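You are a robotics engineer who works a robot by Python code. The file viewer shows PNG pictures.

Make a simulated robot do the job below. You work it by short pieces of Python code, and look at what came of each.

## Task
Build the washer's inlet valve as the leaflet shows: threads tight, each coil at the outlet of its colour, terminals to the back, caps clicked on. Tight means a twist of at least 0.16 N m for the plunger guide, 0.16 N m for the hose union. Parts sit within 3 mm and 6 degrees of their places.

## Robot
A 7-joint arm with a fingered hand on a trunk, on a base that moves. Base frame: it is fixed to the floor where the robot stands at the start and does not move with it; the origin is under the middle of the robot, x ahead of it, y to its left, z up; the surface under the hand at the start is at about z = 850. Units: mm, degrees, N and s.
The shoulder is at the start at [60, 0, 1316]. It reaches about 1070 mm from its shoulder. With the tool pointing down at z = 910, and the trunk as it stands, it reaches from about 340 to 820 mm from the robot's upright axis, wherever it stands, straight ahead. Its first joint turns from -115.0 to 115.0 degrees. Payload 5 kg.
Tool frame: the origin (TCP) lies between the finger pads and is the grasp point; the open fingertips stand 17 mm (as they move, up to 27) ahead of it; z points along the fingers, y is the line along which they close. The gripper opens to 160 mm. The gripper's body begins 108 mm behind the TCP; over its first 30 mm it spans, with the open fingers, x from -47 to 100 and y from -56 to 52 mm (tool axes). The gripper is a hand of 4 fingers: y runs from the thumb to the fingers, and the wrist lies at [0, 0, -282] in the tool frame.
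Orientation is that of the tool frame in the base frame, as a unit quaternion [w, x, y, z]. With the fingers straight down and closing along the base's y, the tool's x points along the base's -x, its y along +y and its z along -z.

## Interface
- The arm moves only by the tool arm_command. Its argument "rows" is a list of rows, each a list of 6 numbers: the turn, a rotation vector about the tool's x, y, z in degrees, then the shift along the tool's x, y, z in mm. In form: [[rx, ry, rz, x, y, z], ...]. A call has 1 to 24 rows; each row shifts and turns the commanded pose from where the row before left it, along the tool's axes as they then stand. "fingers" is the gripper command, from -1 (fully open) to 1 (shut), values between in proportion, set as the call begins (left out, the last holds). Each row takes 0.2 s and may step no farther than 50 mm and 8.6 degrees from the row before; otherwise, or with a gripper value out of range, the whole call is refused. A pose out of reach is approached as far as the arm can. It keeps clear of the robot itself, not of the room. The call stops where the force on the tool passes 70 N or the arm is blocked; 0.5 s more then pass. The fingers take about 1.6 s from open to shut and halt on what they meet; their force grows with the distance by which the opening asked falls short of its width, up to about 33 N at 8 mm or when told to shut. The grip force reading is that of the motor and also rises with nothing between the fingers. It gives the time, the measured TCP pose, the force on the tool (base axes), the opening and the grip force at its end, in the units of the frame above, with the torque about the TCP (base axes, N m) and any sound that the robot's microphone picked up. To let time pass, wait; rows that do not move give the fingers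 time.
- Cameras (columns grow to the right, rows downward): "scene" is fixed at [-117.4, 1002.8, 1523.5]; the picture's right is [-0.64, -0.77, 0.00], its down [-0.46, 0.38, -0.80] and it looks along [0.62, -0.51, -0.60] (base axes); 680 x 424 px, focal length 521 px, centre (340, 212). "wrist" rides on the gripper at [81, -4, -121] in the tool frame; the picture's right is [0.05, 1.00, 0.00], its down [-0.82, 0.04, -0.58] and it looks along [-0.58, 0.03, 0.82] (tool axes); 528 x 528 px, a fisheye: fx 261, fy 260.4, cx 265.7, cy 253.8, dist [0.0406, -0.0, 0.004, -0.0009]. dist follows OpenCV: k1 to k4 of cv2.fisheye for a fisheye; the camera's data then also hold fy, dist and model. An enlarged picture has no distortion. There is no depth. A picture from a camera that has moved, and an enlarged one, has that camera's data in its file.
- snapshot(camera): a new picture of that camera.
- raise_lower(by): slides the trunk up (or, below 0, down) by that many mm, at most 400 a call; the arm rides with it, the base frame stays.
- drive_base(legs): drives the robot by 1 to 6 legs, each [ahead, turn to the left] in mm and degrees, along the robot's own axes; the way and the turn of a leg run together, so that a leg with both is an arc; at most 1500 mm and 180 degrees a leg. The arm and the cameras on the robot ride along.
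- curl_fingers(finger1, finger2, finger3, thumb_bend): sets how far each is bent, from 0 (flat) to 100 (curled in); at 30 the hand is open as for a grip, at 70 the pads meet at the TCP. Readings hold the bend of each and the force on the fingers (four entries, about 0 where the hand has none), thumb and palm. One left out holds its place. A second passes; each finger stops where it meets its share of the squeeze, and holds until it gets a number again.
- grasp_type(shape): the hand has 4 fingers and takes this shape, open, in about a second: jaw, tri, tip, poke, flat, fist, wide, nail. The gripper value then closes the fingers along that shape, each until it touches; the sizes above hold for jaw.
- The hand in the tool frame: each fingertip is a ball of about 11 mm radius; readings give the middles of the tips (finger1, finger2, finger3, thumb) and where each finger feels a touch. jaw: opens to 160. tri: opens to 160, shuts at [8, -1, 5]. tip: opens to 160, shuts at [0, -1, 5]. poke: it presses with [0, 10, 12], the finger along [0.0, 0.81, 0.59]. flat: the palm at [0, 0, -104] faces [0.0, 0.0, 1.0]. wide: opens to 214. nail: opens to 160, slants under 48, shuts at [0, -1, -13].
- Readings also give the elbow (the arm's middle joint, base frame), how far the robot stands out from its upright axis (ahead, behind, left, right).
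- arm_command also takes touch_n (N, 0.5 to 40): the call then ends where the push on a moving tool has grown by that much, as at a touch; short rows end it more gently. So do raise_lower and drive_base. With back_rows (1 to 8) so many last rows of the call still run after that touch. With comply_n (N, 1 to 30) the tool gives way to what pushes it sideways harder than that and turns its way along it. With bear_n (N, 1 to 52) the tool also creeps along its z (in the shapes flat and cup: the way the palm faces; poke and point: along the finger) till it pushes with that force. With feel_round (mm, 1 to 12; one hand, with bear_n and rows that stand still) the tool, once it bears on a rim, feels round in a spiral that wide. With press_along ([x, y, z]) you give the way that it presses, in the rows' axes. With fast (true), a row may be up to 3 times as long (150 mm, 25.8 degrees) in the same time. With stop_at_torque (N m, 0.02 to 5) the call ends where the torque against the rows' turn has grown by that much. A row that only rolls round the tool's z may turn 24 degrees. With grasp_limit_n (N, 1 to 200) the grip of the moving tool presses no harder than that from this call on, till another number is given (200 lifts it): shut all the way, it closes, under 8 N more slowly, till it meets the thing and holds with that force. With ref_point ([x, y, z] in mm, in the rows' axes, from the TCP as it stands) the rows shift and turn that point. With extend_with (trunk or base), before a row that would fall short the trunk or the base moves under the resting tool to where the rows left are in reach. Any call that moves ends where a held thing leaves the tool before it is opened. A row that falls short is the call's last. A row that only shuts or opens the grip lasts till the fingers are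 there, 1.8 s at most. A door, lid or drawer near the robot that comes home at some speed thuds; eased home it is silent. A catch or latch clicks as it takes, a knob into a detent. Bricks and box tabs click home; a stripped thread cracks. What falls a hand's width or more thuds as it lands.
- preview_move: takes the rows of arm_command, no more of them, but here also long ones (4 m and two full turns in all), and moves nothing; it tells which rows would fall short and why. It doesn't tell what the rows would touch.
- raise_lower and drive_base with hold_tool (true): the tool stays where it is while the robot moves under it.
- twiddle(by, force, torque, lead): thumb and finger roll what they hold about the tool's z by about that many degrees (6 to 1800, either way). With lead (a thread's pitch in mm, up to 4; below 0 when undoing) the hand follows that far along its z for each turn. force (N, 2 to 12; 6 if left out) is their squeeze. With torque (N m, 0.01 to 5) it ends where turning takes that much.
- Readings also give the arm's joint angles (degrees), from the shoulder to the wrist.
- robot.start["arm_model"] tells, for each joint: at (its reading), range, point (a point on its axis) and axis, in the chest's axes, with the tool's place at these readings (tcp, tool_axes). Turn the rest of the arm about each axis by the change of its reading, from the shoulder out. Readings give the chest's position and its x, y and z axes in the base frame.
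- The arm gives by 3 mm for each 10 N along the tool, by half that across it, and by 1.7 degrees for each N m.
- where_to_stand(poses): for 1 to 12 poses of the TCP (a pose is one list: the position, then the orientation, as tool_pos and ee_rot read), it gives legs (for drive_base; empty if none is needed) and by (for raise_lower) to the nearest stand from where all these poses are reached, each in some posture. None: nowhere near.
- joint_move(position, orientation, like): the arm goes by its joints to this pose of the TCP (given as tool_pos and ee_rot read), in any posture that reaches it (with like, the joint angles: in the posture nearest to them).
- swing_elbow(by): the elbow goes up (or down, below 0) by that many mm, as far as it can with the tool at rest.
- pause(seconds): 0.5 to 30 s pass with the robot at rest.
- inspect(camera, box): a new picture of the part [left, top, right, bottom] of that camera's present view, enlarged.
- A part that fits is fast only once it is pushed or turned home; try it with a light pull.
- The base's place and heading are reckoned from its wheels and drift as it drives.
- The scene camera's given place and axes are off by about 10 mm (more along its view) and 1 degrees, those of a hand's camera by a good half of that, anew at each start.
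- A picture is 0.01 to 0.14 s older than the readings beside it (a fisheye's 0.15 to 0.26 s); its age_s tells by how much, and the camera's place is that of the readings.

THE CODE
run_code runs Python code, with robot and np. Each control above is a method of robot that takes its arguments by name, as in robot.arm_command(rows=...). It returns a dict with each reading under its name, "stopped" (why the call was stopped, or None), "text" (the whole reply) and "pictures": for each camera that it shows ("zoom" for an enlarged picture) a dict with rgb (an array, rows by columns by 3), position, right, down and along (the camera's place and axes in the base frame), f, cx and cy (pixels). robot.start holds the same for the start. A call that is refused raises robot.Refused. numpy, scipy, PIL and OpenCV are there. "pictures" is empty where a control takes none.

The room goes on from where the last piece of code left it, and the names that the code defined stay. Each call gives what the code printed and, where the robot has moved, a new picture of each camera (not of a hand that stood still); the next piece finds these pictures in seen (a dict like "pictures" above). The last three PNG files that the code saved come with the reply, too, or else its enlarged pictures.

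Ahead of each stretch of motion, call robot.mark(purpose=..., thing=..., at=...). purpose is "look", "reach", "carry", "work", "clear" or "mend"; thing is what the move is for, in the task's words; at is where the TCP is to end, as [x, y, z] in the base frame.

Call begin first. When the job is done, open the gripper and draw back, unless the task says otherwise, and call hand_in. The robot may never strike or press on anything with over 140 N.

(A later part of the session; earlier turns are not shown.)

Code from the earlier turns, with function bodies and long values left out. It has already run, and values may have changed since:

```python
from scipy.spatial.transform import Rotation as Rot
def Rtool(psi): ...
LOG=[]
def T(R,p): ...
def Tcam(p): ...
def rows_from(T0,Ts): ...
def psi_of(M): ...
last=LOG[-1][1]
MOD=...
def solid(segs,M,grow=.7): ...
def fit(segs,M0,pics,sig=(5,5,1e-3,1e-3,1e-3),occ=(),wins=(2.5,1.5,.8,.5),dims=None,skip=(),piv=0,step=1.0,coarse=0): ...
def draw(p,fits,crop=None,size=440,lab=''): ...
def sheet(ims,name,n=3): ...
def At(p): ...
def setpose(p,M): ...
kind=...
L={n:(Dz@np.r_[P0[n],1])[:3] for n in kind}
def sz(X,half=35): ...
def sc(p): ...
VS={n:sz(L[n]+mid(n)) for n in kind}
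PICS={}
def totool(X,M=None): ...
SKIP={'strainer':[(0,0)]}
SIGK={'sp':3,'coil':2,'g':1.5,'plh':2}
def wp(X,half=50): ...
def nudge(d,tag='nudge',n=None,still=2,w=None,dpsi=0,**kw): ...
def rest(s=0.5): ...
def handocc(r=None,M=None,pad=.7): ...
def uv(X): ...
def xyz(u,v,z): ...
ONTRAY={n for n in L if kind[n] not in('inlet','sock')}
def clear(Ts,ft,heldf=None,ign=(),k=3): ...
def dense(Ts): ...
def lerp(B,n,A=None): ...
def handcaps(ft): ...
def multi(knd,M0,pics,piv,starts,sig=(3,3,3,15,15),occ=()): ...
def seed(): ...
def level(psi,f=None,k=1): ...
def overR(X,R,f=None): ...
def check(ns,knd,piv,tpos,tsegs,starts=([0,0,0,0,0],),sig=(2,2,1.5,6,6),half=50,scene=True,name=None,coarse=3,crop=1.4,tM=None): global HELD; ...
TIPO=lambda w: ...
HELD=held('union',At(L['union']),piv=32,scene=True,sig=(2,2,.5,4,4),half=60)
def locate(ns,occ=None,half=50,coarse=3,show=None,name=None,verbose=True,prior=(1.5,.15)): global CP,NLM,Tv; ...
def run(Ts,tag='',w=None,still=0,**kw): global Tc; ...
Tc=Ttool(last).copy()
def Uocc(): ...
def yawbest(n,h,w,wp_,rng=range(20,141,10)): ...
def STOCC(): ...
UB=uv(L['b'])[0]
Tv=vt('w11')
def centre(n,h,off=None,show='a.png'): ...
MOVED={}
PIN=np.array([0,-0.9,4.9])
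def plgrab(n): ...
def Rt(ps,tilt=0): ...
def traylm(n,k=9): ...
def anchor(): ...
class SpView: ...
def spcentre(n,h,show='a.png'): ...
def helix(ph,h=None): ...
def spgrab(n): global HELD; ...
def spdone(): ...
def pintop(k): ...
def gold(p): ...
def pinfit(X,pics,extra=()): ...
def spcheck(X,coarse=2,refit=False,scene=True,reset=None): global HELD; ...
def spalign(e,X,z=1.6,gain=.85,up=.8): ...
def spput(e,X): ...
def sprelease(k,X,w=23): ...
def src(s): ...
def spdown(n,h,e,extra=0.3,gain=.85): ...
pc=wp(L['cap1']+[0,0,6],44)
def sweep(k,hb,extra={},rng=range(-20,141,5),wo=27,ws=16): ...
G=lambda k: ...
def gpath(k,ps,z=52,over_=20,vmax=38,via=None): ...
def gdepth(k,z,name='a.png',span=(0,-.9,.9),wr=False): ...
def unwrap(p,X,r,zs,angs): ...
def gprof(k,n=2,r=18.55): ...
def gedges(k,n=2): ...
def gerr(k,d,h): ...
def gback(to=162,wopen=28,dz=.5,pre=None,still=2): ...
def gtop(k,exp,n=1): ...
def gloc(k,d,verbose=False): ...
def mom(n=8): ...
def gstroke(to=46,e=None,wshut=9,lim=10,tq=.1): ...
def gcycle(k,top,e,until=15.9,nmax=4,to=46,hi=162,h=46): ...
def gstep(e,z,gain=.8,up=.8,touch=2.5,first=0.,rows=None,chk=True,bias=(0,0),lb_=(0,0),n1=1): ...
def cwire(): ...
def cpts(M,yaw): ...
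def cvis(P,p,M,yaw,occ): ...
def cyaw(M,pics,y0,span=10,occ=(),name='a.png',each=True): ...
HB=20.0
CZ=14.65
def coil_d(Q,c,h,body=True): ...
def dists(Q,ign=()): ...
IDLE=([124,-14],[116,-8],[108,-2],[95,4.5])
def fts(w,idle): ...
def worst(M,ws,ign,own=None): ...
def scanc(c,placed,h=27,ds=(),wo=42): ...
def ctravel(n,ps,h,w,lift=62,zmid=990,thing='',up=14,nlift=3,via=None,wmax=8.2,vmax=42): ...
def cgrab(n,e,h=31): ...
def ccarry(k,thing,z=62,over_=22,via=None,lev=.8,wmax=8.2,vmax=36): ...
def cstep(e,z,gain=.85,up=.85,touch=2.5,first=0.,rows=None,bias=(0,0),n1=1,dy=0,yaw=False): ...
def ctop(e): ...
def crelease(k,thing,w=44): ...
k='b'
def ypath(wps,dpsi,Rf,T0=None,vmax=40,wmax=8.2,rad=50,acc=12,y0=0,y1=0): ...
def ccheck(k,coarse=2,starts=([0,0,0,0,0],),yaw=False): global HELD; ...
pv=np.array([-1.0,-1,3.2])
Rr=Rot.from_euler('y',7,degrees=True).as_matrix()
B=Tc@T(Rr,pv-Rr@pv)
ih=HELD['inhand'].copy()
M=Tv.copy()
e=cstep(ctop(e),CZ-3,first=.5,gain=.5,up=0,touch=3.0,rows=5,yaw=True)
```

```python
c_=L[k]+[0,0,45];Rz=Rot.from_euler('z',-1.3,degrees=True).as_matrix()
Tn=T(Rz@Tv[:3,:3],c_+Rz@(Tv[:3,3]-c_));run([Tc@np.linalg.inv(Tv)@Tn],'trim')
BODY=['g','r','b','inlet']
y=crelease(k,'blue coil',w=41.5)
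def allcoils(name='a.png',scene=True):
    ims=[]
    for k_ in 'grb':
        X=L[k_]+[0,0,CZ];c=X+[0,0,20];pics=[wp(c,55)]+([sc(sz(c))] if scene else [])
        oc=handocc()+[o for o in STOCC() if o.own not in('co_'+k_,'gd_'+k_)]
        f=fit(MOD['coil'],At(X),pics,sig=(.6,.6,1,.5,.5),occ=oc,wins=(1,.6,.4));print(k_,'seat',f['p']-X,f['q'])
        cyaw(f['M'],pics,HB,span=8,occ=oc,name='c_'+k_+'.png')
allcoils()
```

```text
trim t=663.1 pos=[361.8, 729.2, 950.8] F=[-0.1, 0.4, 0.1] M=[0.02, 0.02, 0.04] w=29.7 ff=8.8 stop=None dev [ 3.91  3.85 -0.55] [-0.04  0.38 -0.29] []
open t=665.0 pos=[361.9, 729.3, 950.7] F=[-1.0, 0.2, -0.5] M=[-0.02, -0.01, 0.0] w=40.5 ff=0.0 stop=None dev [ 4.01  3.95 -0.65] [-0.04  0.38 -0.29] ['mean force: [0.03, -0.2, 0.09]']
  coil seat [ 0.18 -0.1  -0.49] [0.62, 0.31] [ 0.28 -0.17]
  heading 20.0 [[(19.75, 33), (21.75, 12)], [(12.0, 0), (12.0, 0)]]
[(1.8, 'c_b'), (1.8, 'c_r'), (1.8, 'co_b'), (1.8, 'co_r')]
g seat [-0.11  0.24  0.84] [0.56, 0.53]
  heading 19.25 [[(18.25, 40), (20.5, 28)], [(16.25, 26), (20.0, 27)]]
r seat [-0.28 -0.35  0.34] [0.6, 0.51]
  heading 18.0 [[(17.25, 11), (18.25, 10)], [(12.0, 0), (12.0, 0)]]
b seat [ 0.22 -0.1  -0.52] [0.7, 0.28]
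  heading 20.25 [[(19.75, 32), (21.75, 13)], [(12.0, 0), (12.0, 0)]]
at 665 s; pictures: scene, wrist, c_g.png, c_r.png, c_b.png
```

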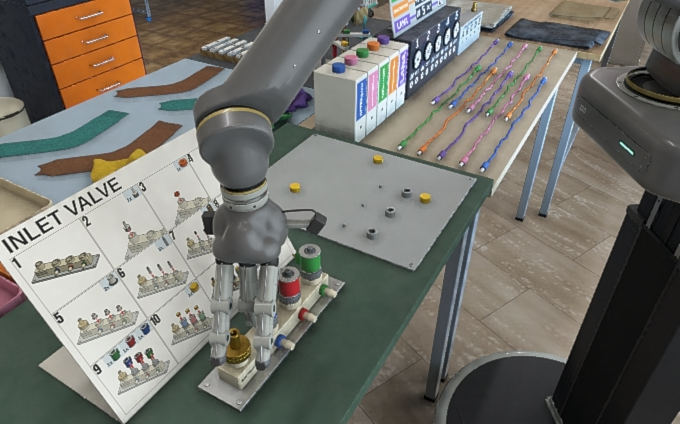

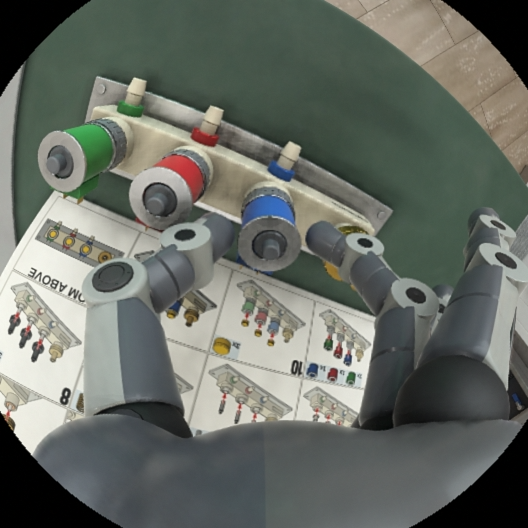

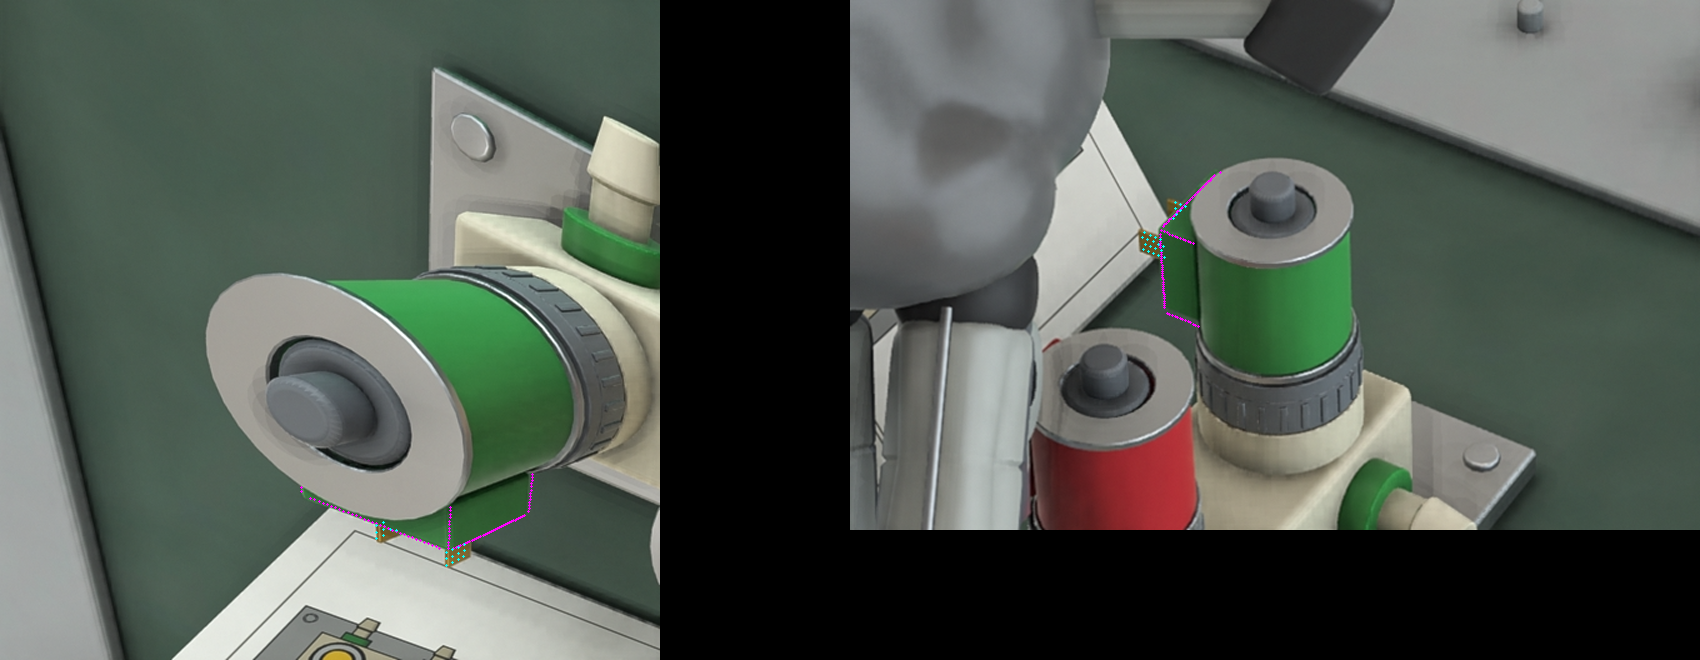

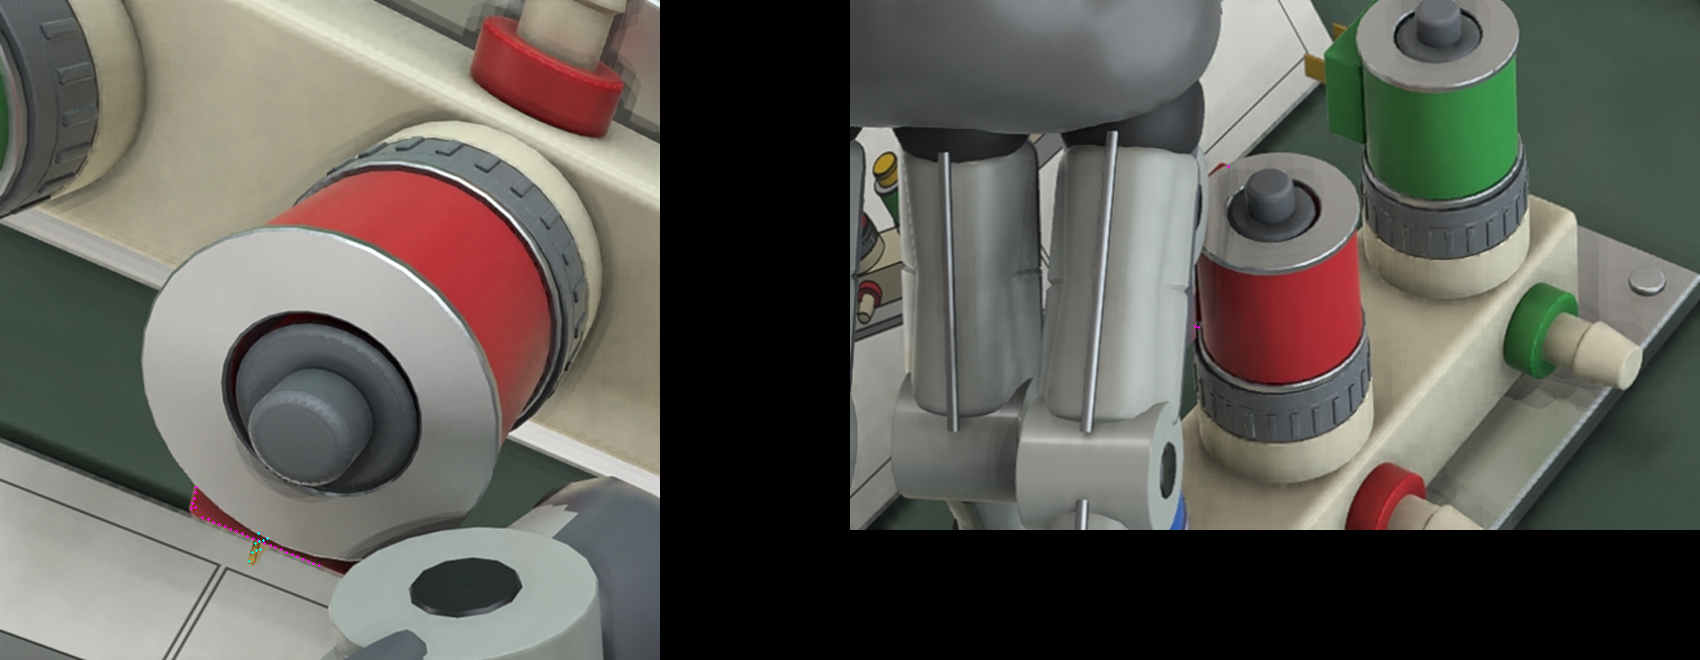

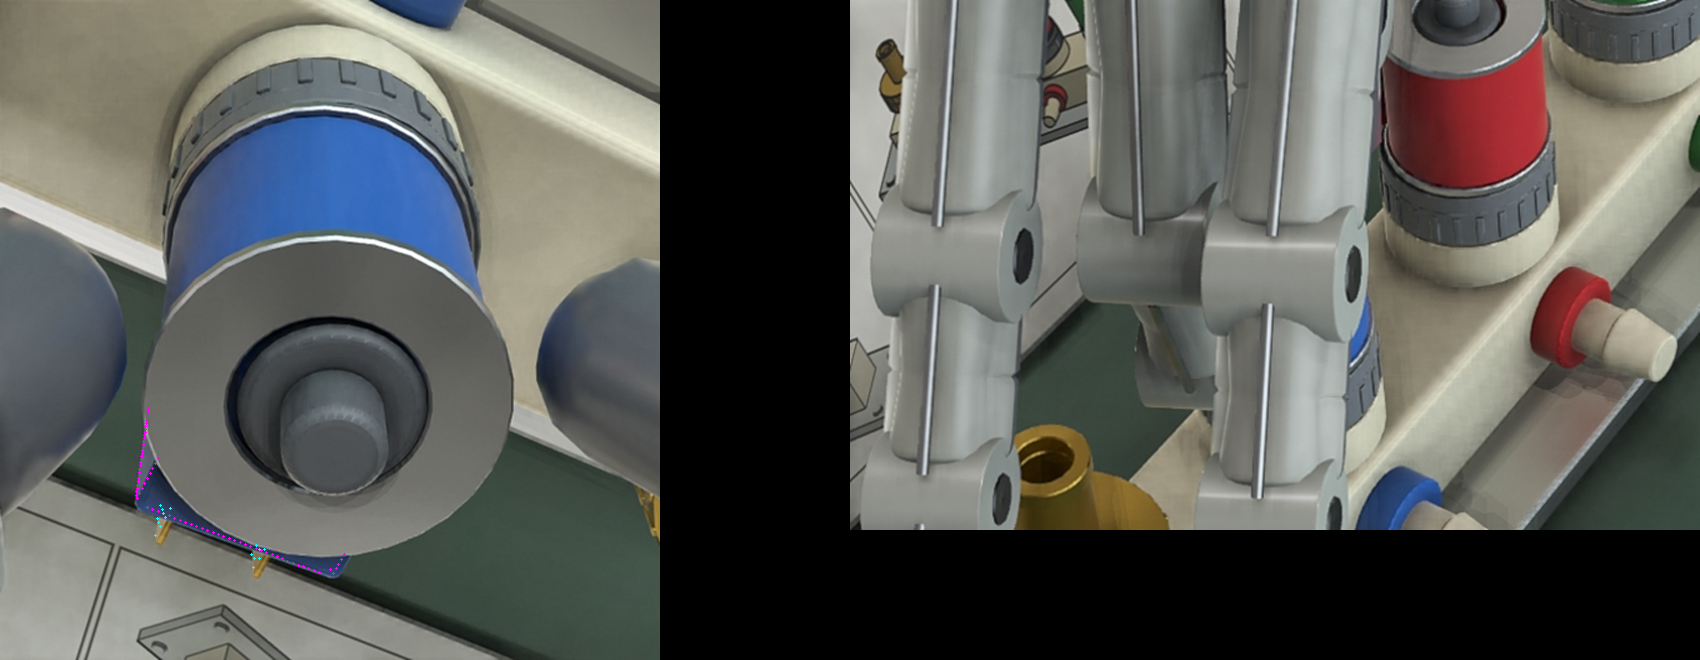

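```python
for t,r in LOG:
    if r['shape']=='nail':
        print(t,round(r['time'],1),'z',r['tool_pos'][2],'F',r['ft_force'],'w',r['gripper_width'],'ff',r['finger_force'],'tips',r['fingertips'][1],r['fingertips'][3],'idle',r['fingertips'][0],'touch',r.get('touch'))
for a,b,r_ in handcaps([[30,121,-12],[0,22,-12],[-30,121,-12],[0,-24,-14]]): print(np.round(a),np.round(b),r_)
print({k_:[(v[0],np.round(v[1]['position']).tolist()) for v in PICS[k_]][:4] for k_ in('ring',)})
for c in('cap1','cap2','cap3'): print(c,uv(L[c]))
```

```text
37.4 z 956.1 F [-0.1, -0.7, -0.5] w 159.2 ff 0.0 tips [-0.3, 88.6, 6.9] [-0.1, -87.8, 6.0] idle [30.3, 124.2, -14.2] touch None
down 40.3 z 901.3 F [0.0, 0.2, -0.2] w 35.3 ff 0.1 tips [0.3, 27.3, -12.3] [0.1, -31.9, -12.7] idle [30.5, 124.9, -15.3] touch None
down 42.2 z 859.3 F [-0.6, 0.8, -0.2] w 33.9 ff 0.0 tips [0.3, 27.3, -12.3] [-0.2, -29.7, -14.1] idle [30.5, 124.9, -15.3] touch None
centre 42.7 z 858.3 F [0.2, 1.0, 1.0] w 33.9 ff 0.1 tips [0.3, 27.3, -12.3] [-0.2, -29.7, -14.1] idle [30.5, 124.9, -15.3] touch None
bear 43.7 z 856.0 F [0.2, 0.3, 2.9] w 33.7 ff 0.1 tips [0.3, 27.3, -12.3] [-0.2, -29.7, -14.1] idle [30.5, 124.9, -15.3] touch [None, [-3.0, 20.7, -1.3], None, [-0.5, -29.6, -0.8]]
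shut 45.2 z 855.6 F [0.6, 1.0, 2.5] w 16.8 ff 5.6 tips [0.3, 15.7, -11.5] [-0.6, -22.5, -14.0] idle [29.9, 119.8, -9.9] touch [[31.9, 118.1, -1.1], [0.4, 7.9, -9.9], None, [-2.3, -13.5, -8.6]]
lift 46.6 z 884.9 F [-0.7, 0.4, -0.2] w 13.2 ff 4.6 tips [0.3, 15.7, -11.5] [0.1, -22.2, -14.1] idle [30.1, 100.6, 1.9] touch [None, [-0.6, 8.1, -5.1], None, [-2.1, -13.1, -2.7]]
rest 47.3 z 884.7 F [-0.4, 0.1, -0.2] w 13.2 ff 5.2 tips [0.3, 15.7, -11.5] [0.1, -22.2, -14.1] idle [30.1, 100.6, 1.9] touch [None, [0.6, 8.7, -4.9], None, [-2.6, -12.8, -1.7]]
carry 52.3 z 930.9 F [0.5, -0.3, 0.0] w 13.1 ff 5.4 tips [0.3, 15.7, -11.5] [0.1, -22.2, -14.1] idle [30.1, 100.6, 1.9] touch [None, [-0.7, 7.4, -4.1], None, [-3.1, -12.9, -1.7]]
rest 53.1 z 931.3 F [-0.4, -0.2, -0.8] w 13.1 ff 5.4 tips [0.3, 15.7, -11.5] [0.1, -22.2, -14.1] idle [30.1, 100.6, 1.9] touch [None, [0.4, 8.0, -4.5], None, [-3.1, -13.8, -2.0]]
align 54.4 z 926.2 F [-0.2, 0.0, -0.5] w 13.1 ff 5.1 tips [0.3, 15.7, -11.5] [0.1, -22.2, -14.1] idle [30.1, 100.6, 1.9] touch [None, [-0.8, 8.1, -3.7], None, [-2.4, -13.2, -2.4]]
insert 55.9 z 916.2 F [0.9, -0.6, -0.1] w 13.1 ff 5.2 tips [0.3, 15.7, -11.5] [0.1, -22.2, -14.1] idle [30.1, 100.6, 1.9] touch [None, [0.4, 8.6, -4.1], None, [-3.1, -13.1, -2.4]]
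rest 56.5 z 916.4 F [0.1, 0.6, 0.1] w 13.1 ff 4.8 tips [0.3, 15.7, -11.5] [0.1, -22.2, -14.1] idle [30.1, 100.6, 1.9] touch [None, [0.4, 8.4, -3.9], None, [-2.7, -13.2, -2.2]]
open 57.9 z 916.4 F [-0.3, -0.4, -0.6] w 31.1 ff 0.1 tips [0.2, 25.2, -11.7] [1.1, -29.2, -14.4] idle [29.7, 122.8, -14.4] touch None
to union 61.6 z 966.4 F [0.7, 0.4, -1.4] w 31.7 ff 0.1 tips [0.2, 25.2, -11.7] [1.1, -29.2, -14.4] idle [30.7, 124.3, -14.4] touch None
[ 30. 121. -12.] [ 30. 105. -31.] 11.3
[ 25. 105. -31.] [ 35. 105. -31.] 13.5
[ 30. 105. -31.] [ 30.  78. -62.] 11.5
[ 25.  78. -62.] [ 35.  78. -62.] 14.5
[ 30.  78. -62.] [  30.   41. -102.] 13
[  0.  22. -12.] [  0.  46. -15.] 11.3
[ -5.  46. -15.] [  5.  46. -15.] 13.5
[  0.  46. -15.] [  0.  69. -57.] 11.5
[ -5.  69. -57.] [  5.  69. -57.] 14.5
[  0.  69. -57.] [   0.   41. -102.] 13
[-30. 121. -12.] [-30. 105. -31.] 11.3
[-35. 105. -31.] [-25. 105. -31.] 13.5
[-30. 105. -31.] [-30.  78. -62.] 11.5
[-35.  78. -62.] [-25.  78. -62.] 14.5
[-30.  78. -62.] [ -30.   41. -102.] 13
[  0. -24. -14.] [  0. -47. -18.] 11.75
[ -5. -47. -18.] [  5. -47. -18.] 15.0
[  0. -47. -18.] [  0. -75. -56.] 13.0
[ -5. -75. -56.] [  5. -75. -56.] 16.0
[  0. -75. -56.] [   0.  -45. -100.] 14.5
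[ -15.    0. -150.] [  15.    0. -150.] 55
{'ring': [('w6', [700.0, 388.0, 1021.0])]}
cap1 [801.15 169.85 855.91]
cap2 [527.58  61.16 855.91]
cap3 [693.84 -38.02 855.91]
at 665 s; pictures: none, as the robot has not moved
```

```python
for c in('cap1','cap2','cap3'): yawbest(c,14.4,36,20,rng=range(40,131,10))
n='cap1';k='g'
ps=110;R_=Rt(ps);here=Tc[:3,3].copy();tgt=L[n]+[0,0,14.5+14]-R_@PIN
up_=[T(Tc[:3,:3],here+[0,0,z]) for z in(4,12,24,38)]
Ts=ypath([here+[0,0,66],xyz(UB+15,290,1000),tgt+[0,0,70],tgt],ps-psi_of(Tc),R_,T0=up_[-1],y0=1,y1=2,acc=14,vmax=42)
c=clear(dense(up_+Ts)[6:],TIPO(38),None,('table',),5);print(len(Ts),c,robot.preview_move(rows=rows_from(Tc,(up_+Ts)[1::2]+[Ts[-1]]))['text'][:60])
assert c[0][0]>4
robot.mark(purpose='reach',thing='cap for the green coil',at=(tgt-[0,0,14]).tolist())
r=run(up_,'lift');assert not r['stopped']
r=run(Ts,'travel',w=36,still=4)
locate(traylm(n),coarse=5,prior=(2.5,.25));e=totool(L[n]+[0,0,14.5],Tv)-PIN;print(e)
```

```text
cap1 40:42(leaflet) 50:46(leaflet) 60:54(leaflet) 70:44(peg0) 80:44(peg0) 90:45(peg1) 100:35(peg1) 110:36(peg1) 120:42(peg1) 130:34(peg1)
cap2 40:27(hpl2) 50:40(hpl3) 60:34(hpl3) 70:27(hpl3) 80:20(hpl3) 90:13(hpl3) 100:8(hpl3) 110:5(hpl3) 120:5(hpl3) 130:5(hpl3)
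cap3 40:6(peg2) 50:20(peg2) 60:6(peg2) 70:4(peg2) 80:16(peg2) 90:32(peg2) 100:48(peg2) 110:61(cap2) 120:72(boxes) 130:59(boxes)
17 [(13.0, 'cap1'), (22.0, 'c_b'), (22.0, 'co_b'), (22.6, 'gd_b'), (25.2, 'c_r')] every row is in reach
fingertips at the last pose, as now be
lift t=666.3 pos=[361.0, 728.3, 987.8] F=[0.0, 1.1, -0.7] M=[-0.03, 0.0, -0.02] w=40.5 ff=0.1 stop=None dev [-2.17 -1.04 -0.41] [-0.1   0.23 -0.29] []
travel t=670.6 pos=[688.4, 435.6, 888.7] F=[-0.4, 0.2, 0.4] M=[0.05, -0.01, 0.0] w=37.5 ff=0.1 stop=None dev [-3.43 -1.01 -0.61] [-0.31  0.36 -0.3 ] ['mean force: [0.12, 0.0, -0.12]']
locate [ 0.07  0.05 -0.08  1.22 -0.56  0.49] {'cap1': (0.01, 0.79), 'p1': (0.08, 0.81), 'p0': (0.19, 0.57)} 
  true-cmd [-2.82 -2.66 -0.5 ] tilt [ 0.08  0.06 -0.42]
[-1.54 -3.55 13.5 ]
at 671 s; pictures: scene, wrist, 2176_zoom.png, 2177_zoom.png, 2178_zoom.png
```

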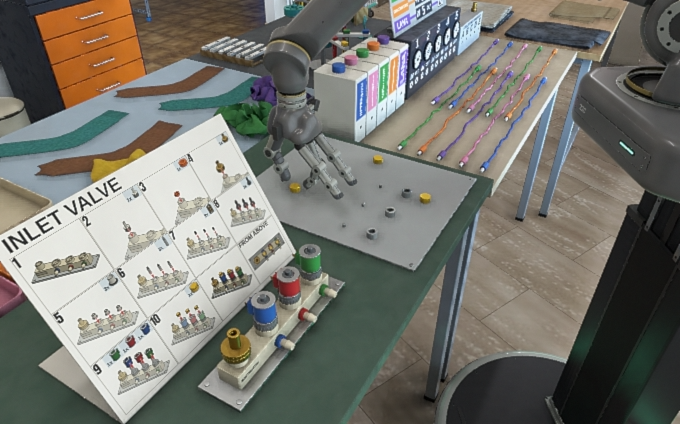

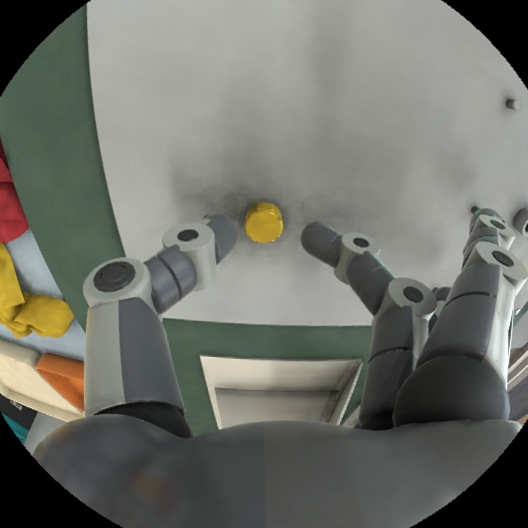

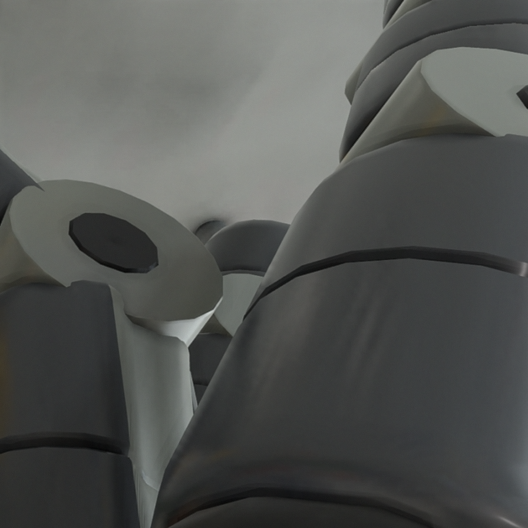

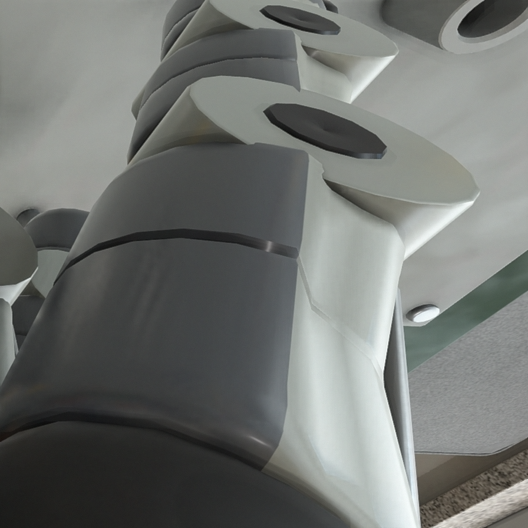

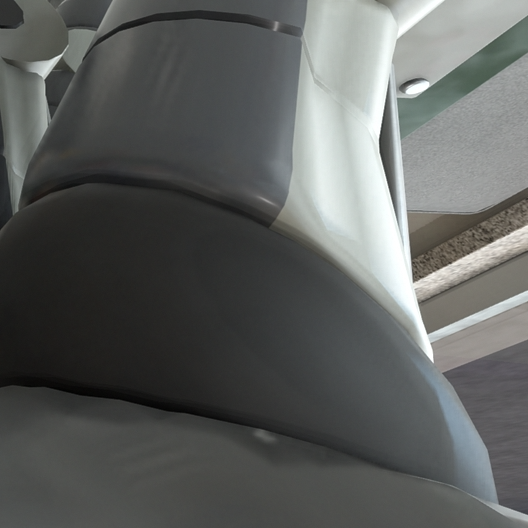

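```python
def capdown(n,e,h=14.5,gain=.95):
    d=Tv[:3,:3]@e;A=Tc.copy();A[:2,3]+=gain*d[:2];A[2,3]-=4;B=A.copy();B[2,3]=Tc[2,3]+d[2]+1.5
    r=run(lerp(A,2)+lerp(B,2,A),'down',still=4);return centre(n,h)
e=capdown(n,e);print(last['mean force'],last['touch'] if 'touch' in last else None)
```

```text
down t=672.3 pos=[691.2, 435.9, 877.2] F=[-0.3, -0.5, 0.8] M=[0.02, -0.03, 0.01] w=37.5 ff=0.0 stop=None dev [-3.31 -3.24 -0.11] [-0.31  0.36 -0.3 ] ['mean force: [0.05, -0.06, -0.23]']
  landmarks 0 map error [-0.59 -0.4 ] [0.8] grasp point minus pinch [-0.68 -0.73  1.98] pinch [ 0.35 -1.3   4.35]
[0.05, -0.06, -0.23] None
at 672 s; pictures: scene, wrist, a.png
```

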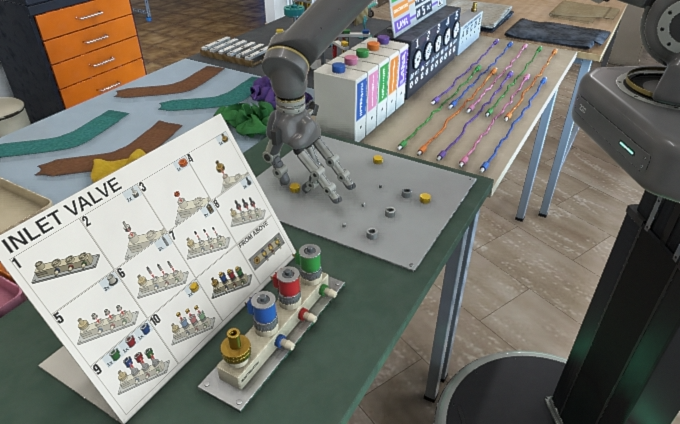

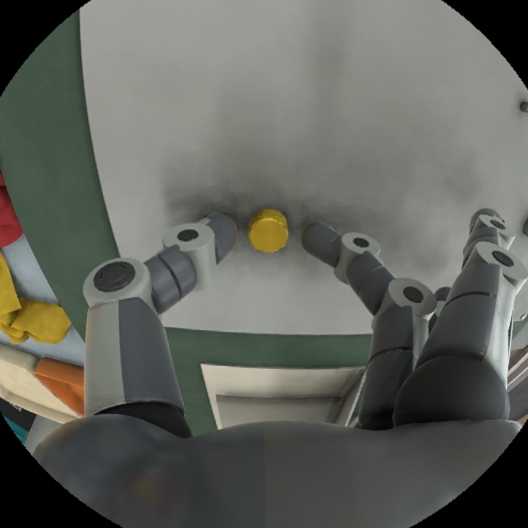

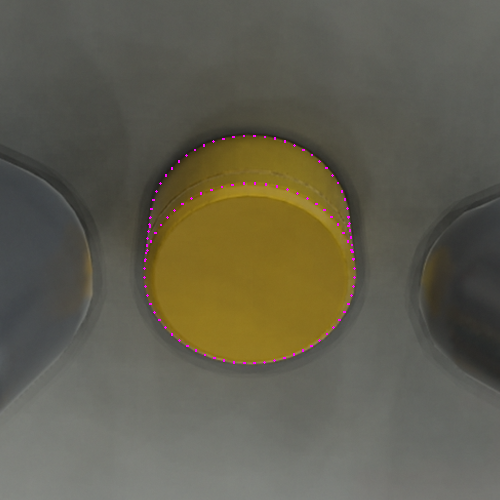

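```python
d=Tv[:3,:3]@e;A=Tc.copy();A[:2,3]+=.9*d[:2];A[2,3]-=.8;B=A.copy();B[2,3]=Tc[2,3]+d[2]-1.2
r=run(lerp(A,1)+lerp(B,3,A),'touch',touch_n=1.2);rest(.6);print(last['mean force'],last.get('touch'),last['fingertips'])
e=centre(n,14.2)
```

```text
touch t=673.7 pos=[692.2, 437.0, 874.6] F=[-0.2, -0.2, 1.9] M=[0.01, -0.04, -0.01] w=35.8 ff=0.1 stop=stopped in row 4: the force on the tool changed by as much as was asked; the commanded pose now lies on the row's line, as far along as the tool got dev [-2.72 -2.93 -0.11] [-0.28  0.2  -0.3 ] []
rest t=674.3 pos=[692.1, 436.9, 874.5] F=[-0.3, -0.7, 1.4] M=[0.05, -0.07, -0.01] w=36.1 ff=0.0 stop=None
[-0.3, 0.15, 1.91] [None, None, None, [-1.1, -33.7, 19.0]] [[29.6, 123.4, -15.6], [0.2, 28.2, 5.5], [-29.7, 124.7, -15.3], [0.6, -30.1, 3.7]]
  landmarks 0 map error [-1.36 -0.48] [0.75] grasp point minus pinch [-0.86 -0.05  0.41] pinch [ 0.4  -0.95  4.6 ]
at 674 s; pictures: scene, wrist, a.png
```

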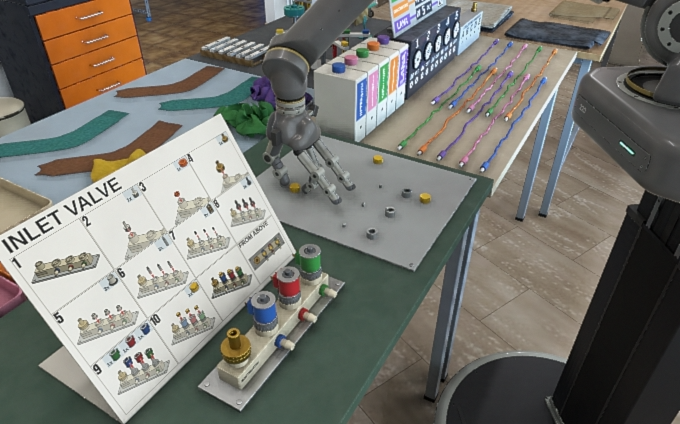

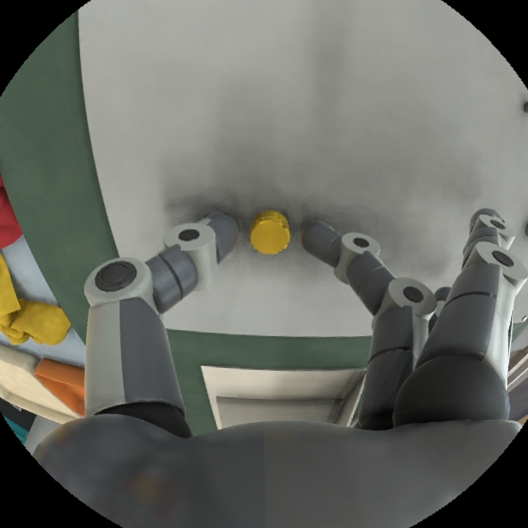

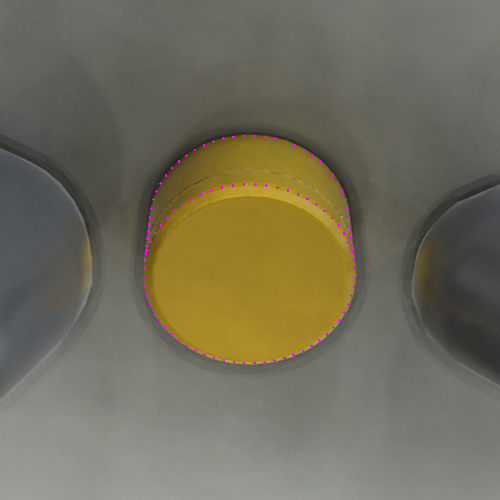

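```python
def capgrab(n):
    global HELD
    r=run([],'close',w=13,still=4,grasp_limit_n=6);print('  ',r['fingertips'],r['finger forces'],r.get('touch'))
    X=MOVED.get(n,L[n]);ONTRAY.discard(n)
    locate([m for m in traylm(n) if m!=n],coarse=2,verbose=False)
    pics=[wp(X+[0,0,6],44),sc(sz(X+[0,0,6]))]
    HELD=multi('cap',At(X),pics[:1],11,[[0,0,0,0,0],[*(Tv[:3,:3]@PIN+Tv[:3,3]-X)[:2],0,0,0]],sig=(2,2,.5,5,5))
    sheet([draw(p,HELD,crop=2,size=500) for p in pics],'b.png');return r
r=capgrab(n)
```

```text
close t=675.8 pos=[692.3, 436.9, 874.3] F=[0.4, -0.3, 0.8] M=[-0.02, -0.03, 0.0] w=22.9 ff=5.7 stop=None dev [-2.62 -3.03 -0.41] [-0.31  0.36 -0.3 ] ['mean force: [0.44, 0.1, 1.03]']
   [[29.6, 99.9, 2.9], [0.3, 19.0, 4.7], [-29.9, 100.0, 3.9], [-0.3, -22.7, 3.3]] [0.0, 4.1, 0.0, 0.0, 4.3, 0.0] [None, [-0.5, 10.8, 7.4], None, [-0.2, -11.6, 6.8]]
cap [0.91] bottom in tool [-0.41 -1.19 18.48] axis in tool [-1.07 -0.24] lean [-0.13  0.97]
at 676 s; pictures: scene, wrist, b.png
```

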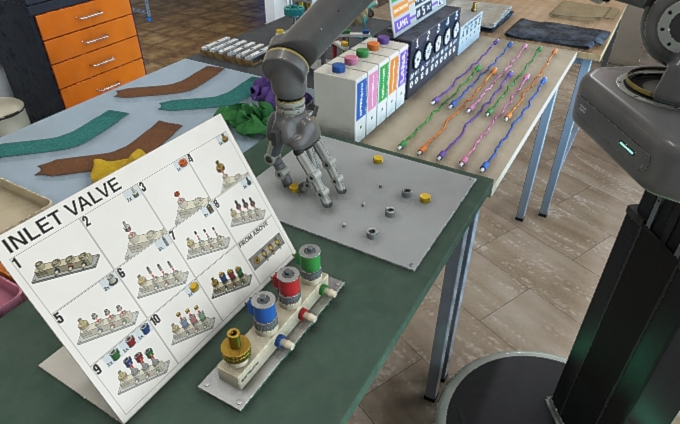

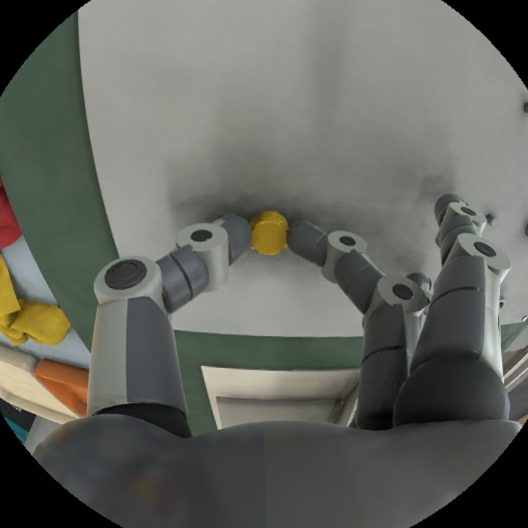

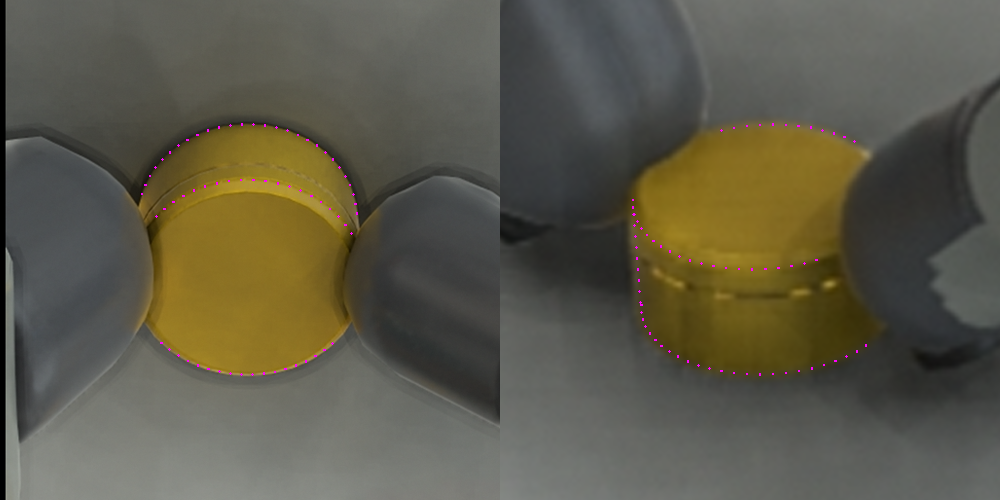

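```python
robot.mark(purpose='carry',thing='cap for the green coil',at=overR(L[k]+[0,0,50.6],Rtool(125)).tolist())
r=nudge([0,0,9],'lift',n=2,still=3);print(r['fingertips'],r['finger forces'],r.get('touch'))
locate(traylm(n),coarse=2,verbose=False);seed()
M0=Tv@HELD['inhand'];c=M0[:3,3]+[0,0,6];pics=[wp(c,44),sc(sz(c))]
HELD=multi('cap',M0,pics[:1],11,[[0,0,0,0,0],[0,0,-1,0,0]],sig=(1,1,1.5,6,6));sheet([draw(p,HELD,crop=2,size=500) for p in pics],'b.png')
```

```text
lift t=676.9 pos=[691.3, 438.1, 882.9] F=[1.1, 0.0, -0.6] M=[0.0, 0.01, 0.01] w=22.8 ff=6.1 stop=None dev [-3.62 -1.83 -0.81] [-0.31  0.36 -0.3 ] ['mean force: [0.04, 0.11, 0.18]']
[[30.2, 98.6, 2.7], [0.3, 19.0, 4.7], [-30.1, 99.3, 3.1], [-0.3, -22.7, 3.3]] [0.0, 3.9, 0.0, 0.0, 3.7, 0.1] [None, [-0.9, 10.0, 7.3], None, [-0.4, -12.2, 7.1]]
cap [0.93] bottom in tool [-0.54 -1.08 19.34] axis in tool [-1.46 -0.85] lean [0.32 1.62]
at 677 s; pictures: scene, wrist, b.png
```

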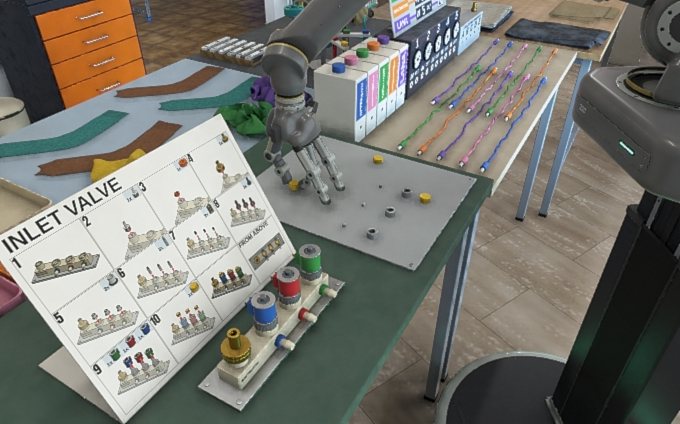

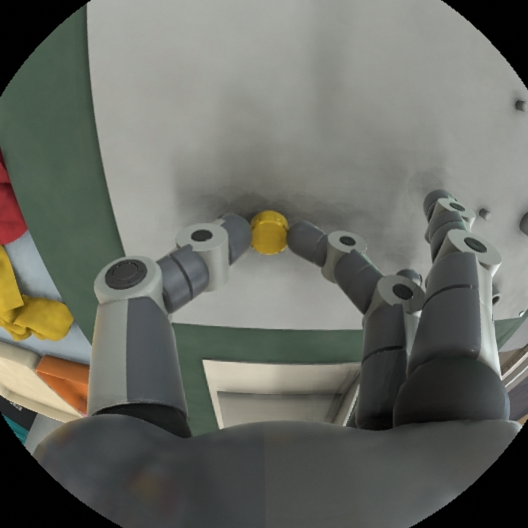

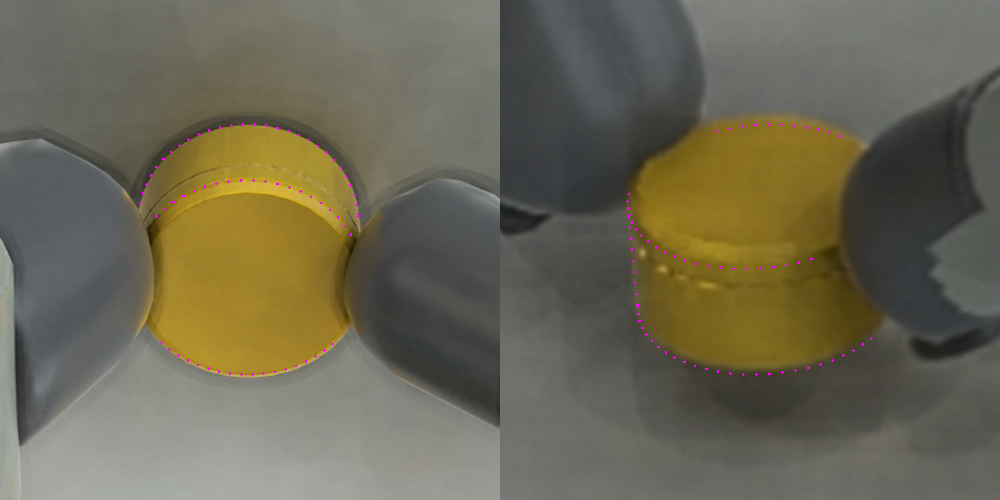

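```python
PINZ=58.2
CTS=[(17.9,9.7,-9.1,-8.1),(4.95,0,-7.6,-1),(4.2,0,-1,0)]
MOD['nut']=[(18.55,0,6.3,20.1)];
for k_ in 'grb':
    L['co_'+k_]=L[k_]+[0,0,CZ+.15];kind['co_'+k_]='coil'
SIGK['coil']=max(SIGK.get('coil',1),2.5)
BODY=['g','r','b','inlet','co_g','co_r','co_b']
def capcarry(k,ps=125,z=6,over_=25,via=None,lift=65,vmax=36):
    here=Tc[:3,3].copy();Rf=level(ps,k=.5);tgt=overR(L[k]+[0,0,PINZ+z],Rf)
    Ts=ypath([here+[0,0,lift]]+(via or [])+[tgt+[0,0,over_],tgt],ps-psi_of(Tc),Rf,y0=2,y1=2,acc=11,vmax=vmax)
    c=clear(dense(Ts)[1:],last['fingertips'],HELD,('table',),5);print(len(Ts),c,robot.preview_move(rows=rows_from(Tc,Ts[1::2]+[Ts[-1]]))['text'][:40]);assert c[0][0]>4
    return run(Ts,'carry',still=4)
def capcheck(k,coarse=2,starts=([0,0,0,0,0],),sig=(1.5,1.5,1,5,5),lm=None):
    return check(lm or BODY,'cap',11,L[k]+[0,0,PINZ],CTS,half=44,coarse=coarse,crop=1.3,starts=starts,sig=sig)
r=capcarry(k,via=[xyz(UB+15,290,995)])
e=capcheck(k,5)
```

```text
16 [(9.1, 'gd_g'), (14.0, 'c_g'), (14.0, 'co_g'), (38.1, 'c_r'), (38.1, 'co_r')] every row is in reach
fingertips at the 
carry t=681.0 pos=[409.1, 611.1, 988.3] F=[-0.7, 0.4, 0.3] M=[0.06, 0.04, 0.04] w=23.0 ff=6.1 stop=None dev [0.87 5.33 3.72] [ 0.08  0.22 -0.28] ['mean force: [0.15, -0.24, -0.22]']
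locate [-0.04 -0.02 -0.06  0.02 -0.06  1.61] {'g': (0.05, 0.72), 'co_g': (0.31, 0.47), 'co_r': (0.36, 0.56), 'co_b': (0.09, 0.44)} 
  true-cmd [1.31 2.83 4.38] tilt [ 1.09  0.15 -0.4 ]
cap [0.64, 0.38] bottom in tool [-1.38 -1.15 20.14] axis in tool [ 2.37 -3.02] lean [ 3.98 -1.32]
  bottom minus target [0.87 3.65 9.6 ] tips [0.3, 19.0, 4.7] [0.5, -21.8, 3.5]
at 681 s; pictures: scene, wrist, a.png
```

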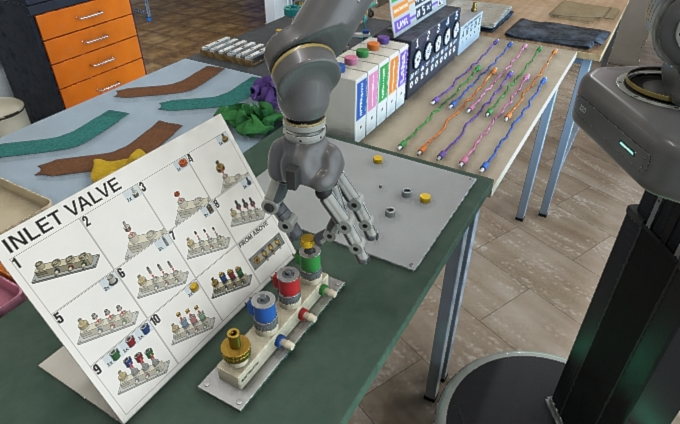

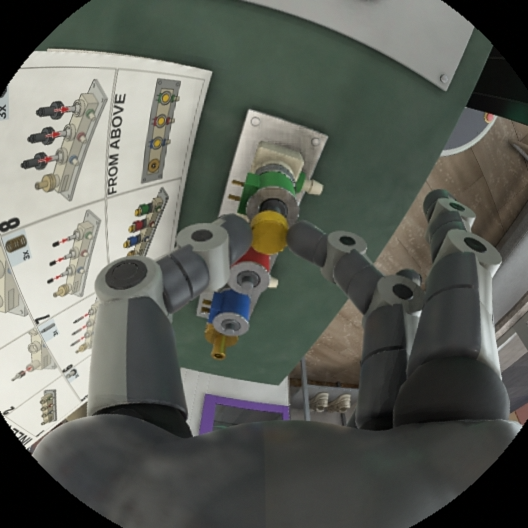

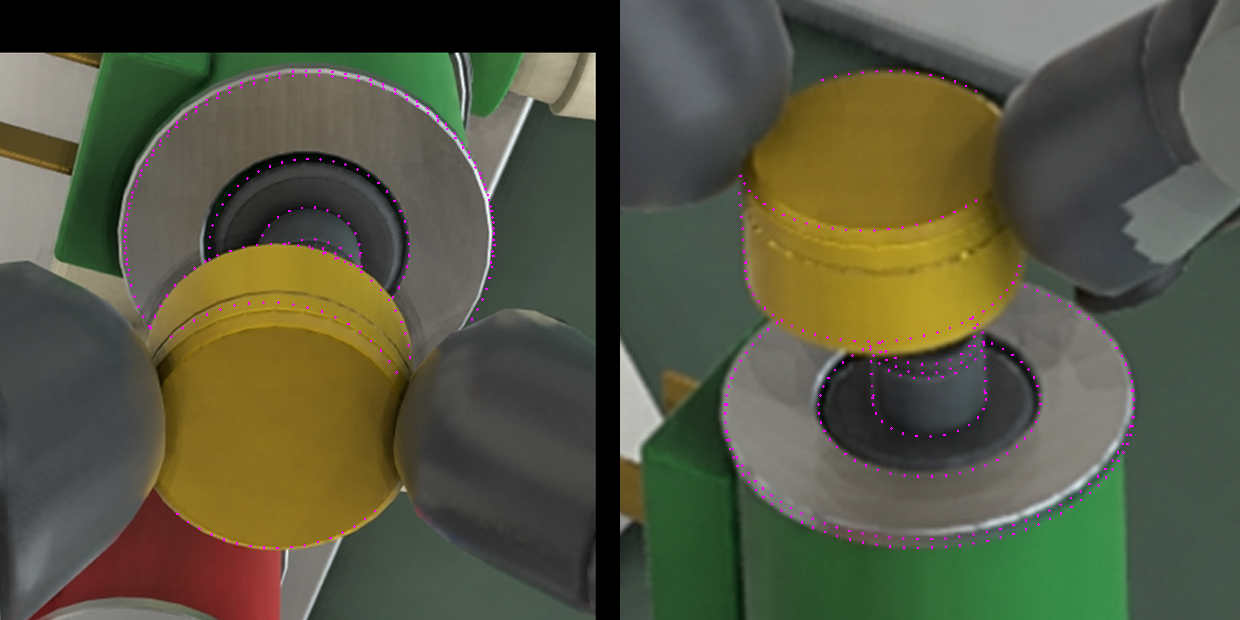

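```python
print(last['touch'],last['finger forces'],last['fingertips'])
tp=[pc]+[setpose(p0,Tcam(p0)) for _,p0 in PICS['cap1'][-2:]][:0]+[sc(VS['cap1'])]
best=[]
for rt in(10.4,10.7,11.0):
  for H_ in(11.4,11.8,12.2):
    for zc in(H_-1.0,H_-1.4):
        sg=[(11.9,0,0,zc),(rt,0,H_-.02,H_)]
        f=fit(sg,At(L['cap1']),tp,sig=(1,1,.3,.01,.01),wins=(.6,.4,.3),skip=[(1,0)]);best.append((round(sum(f['q']),2),rt,H_,round(zc,1),f['q'],np.round(f['x'][:3],2).tolist(),sg,f))
best.sort(key=lambda b:-b[0])
for b in best[:6]: print(b[:6])
sheet([draw(p,best[0][-1],crop=1.3,size=520) for p in tp],'a.png')
```

```text
[None, [-0.6, 10.4, 6.6], None, [-0.8, -12.3, 7.4]] [0.1, 3.8, 0.0, 0.0, 3.5, 0.0] [[30.2, 98.6, 2.7], [0.3, 19.0, 4.7], [-30.1, 99.3, 3.1], [0.5, -21.8, 3.5]]
(1.11, 11.0, 12.2, 11.2, [0.61, 0.5], [-0.01, 0.03, 0.2])
(1.08, 10.7, 12.2, 11.2, [0.62, 0.46], [0.01, 0.04, 0.19])
(0.93, 11.0, 12.2, 10.8, [0.57, 0.36], [-0.02, 0.03, 0.17])
(0.85, 10.7, 12.2, 10.8, [0.52, 0.33], [0.0, 0.05, 0.04])
(0.79, 10.4, 12.2, 11.2, [0.39, 0.4], [0.02, 0.04, 0.1])
(0.78, 11.0, 11.4, 10.4, [0.52, 0.26], [-0.15, 0.07, -0.12])
at 681 s; pictures: a.png
```

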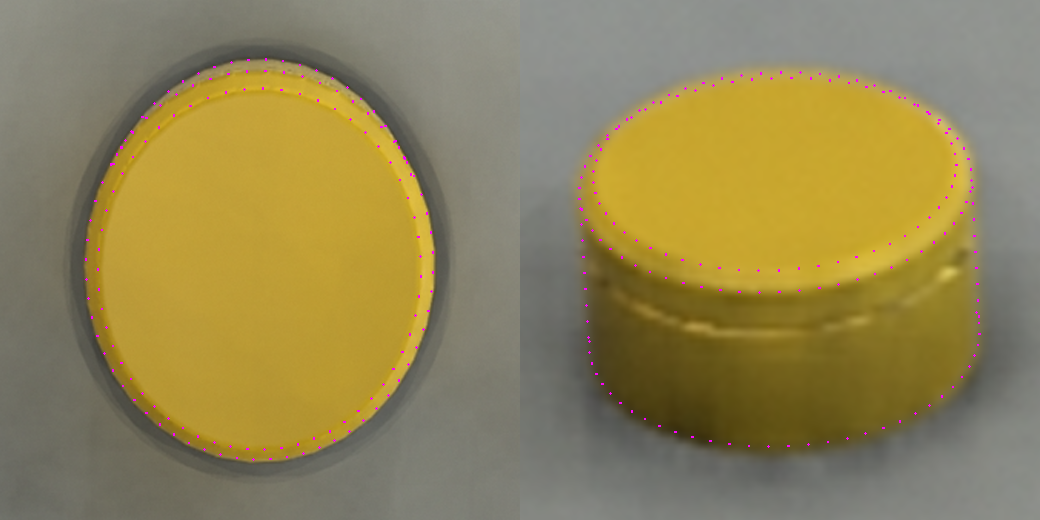

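```python
MOD['cap']=[(11.9,0,0,11.35),(10.8,0,12.38,12.4)];SKIP['cap']=[(1,0)]
ST5=([0,0,0,0,0],[0,0,.7,0,0],[0,0,-.7,0,0],[0,0,0,2,0],[0,0,0,-2,0],[0,0,0,0,2],[0,0,0,0,-2])
e=capcheck(k,2,starts=ST5)
def capin(k):
    f=fit([(4.95,0,-7.6,-1),(4.1,0,-.02,0)],At(L[k]+[0,0,PINZ]),HELD['pics'],sig=(.7,.7,.3,.01,.01),occ=handocc()+[solid(MOD['cap'],HELD['M'],.5)],wins=(.8,.5,.35),skip=[(1,0)])
    print('  pin',f['p']-L[k]-[0,0,PINZ],f['q'],'cap minus pin',HELD['p']-f['p']);return f['p']
XP=capin(k)
```

```text
locate [-0.02 -0.02 -0.01  0.06 -0.06  1.59] {'g': (0.05, 0.67), 'co_g': (0.31, 0.48), 'co_r': (0.36, 0.58), 'co_b': (0.14, 0.39)} 
  true-cmd [1.3  2.82 4.38] tilt [ 1.1   0.15 -0.35]
cap [0.61, 0.52] bottom in tool [-1.16 -1.19 20.33] axis in tool [-0.97 -0.22] lean [-0.22 -0.18]
  bottom minus target [1.02 3.5  9.4 ] tips [0.3, 19.0, 4.7] [0.5, -21.8, 3.5]
  pin [0.1  0.07 0.18] [0.83, 0.37] cap minus pin [0.92 3.43 9.22]
at 681 s; pictures: a.png
```

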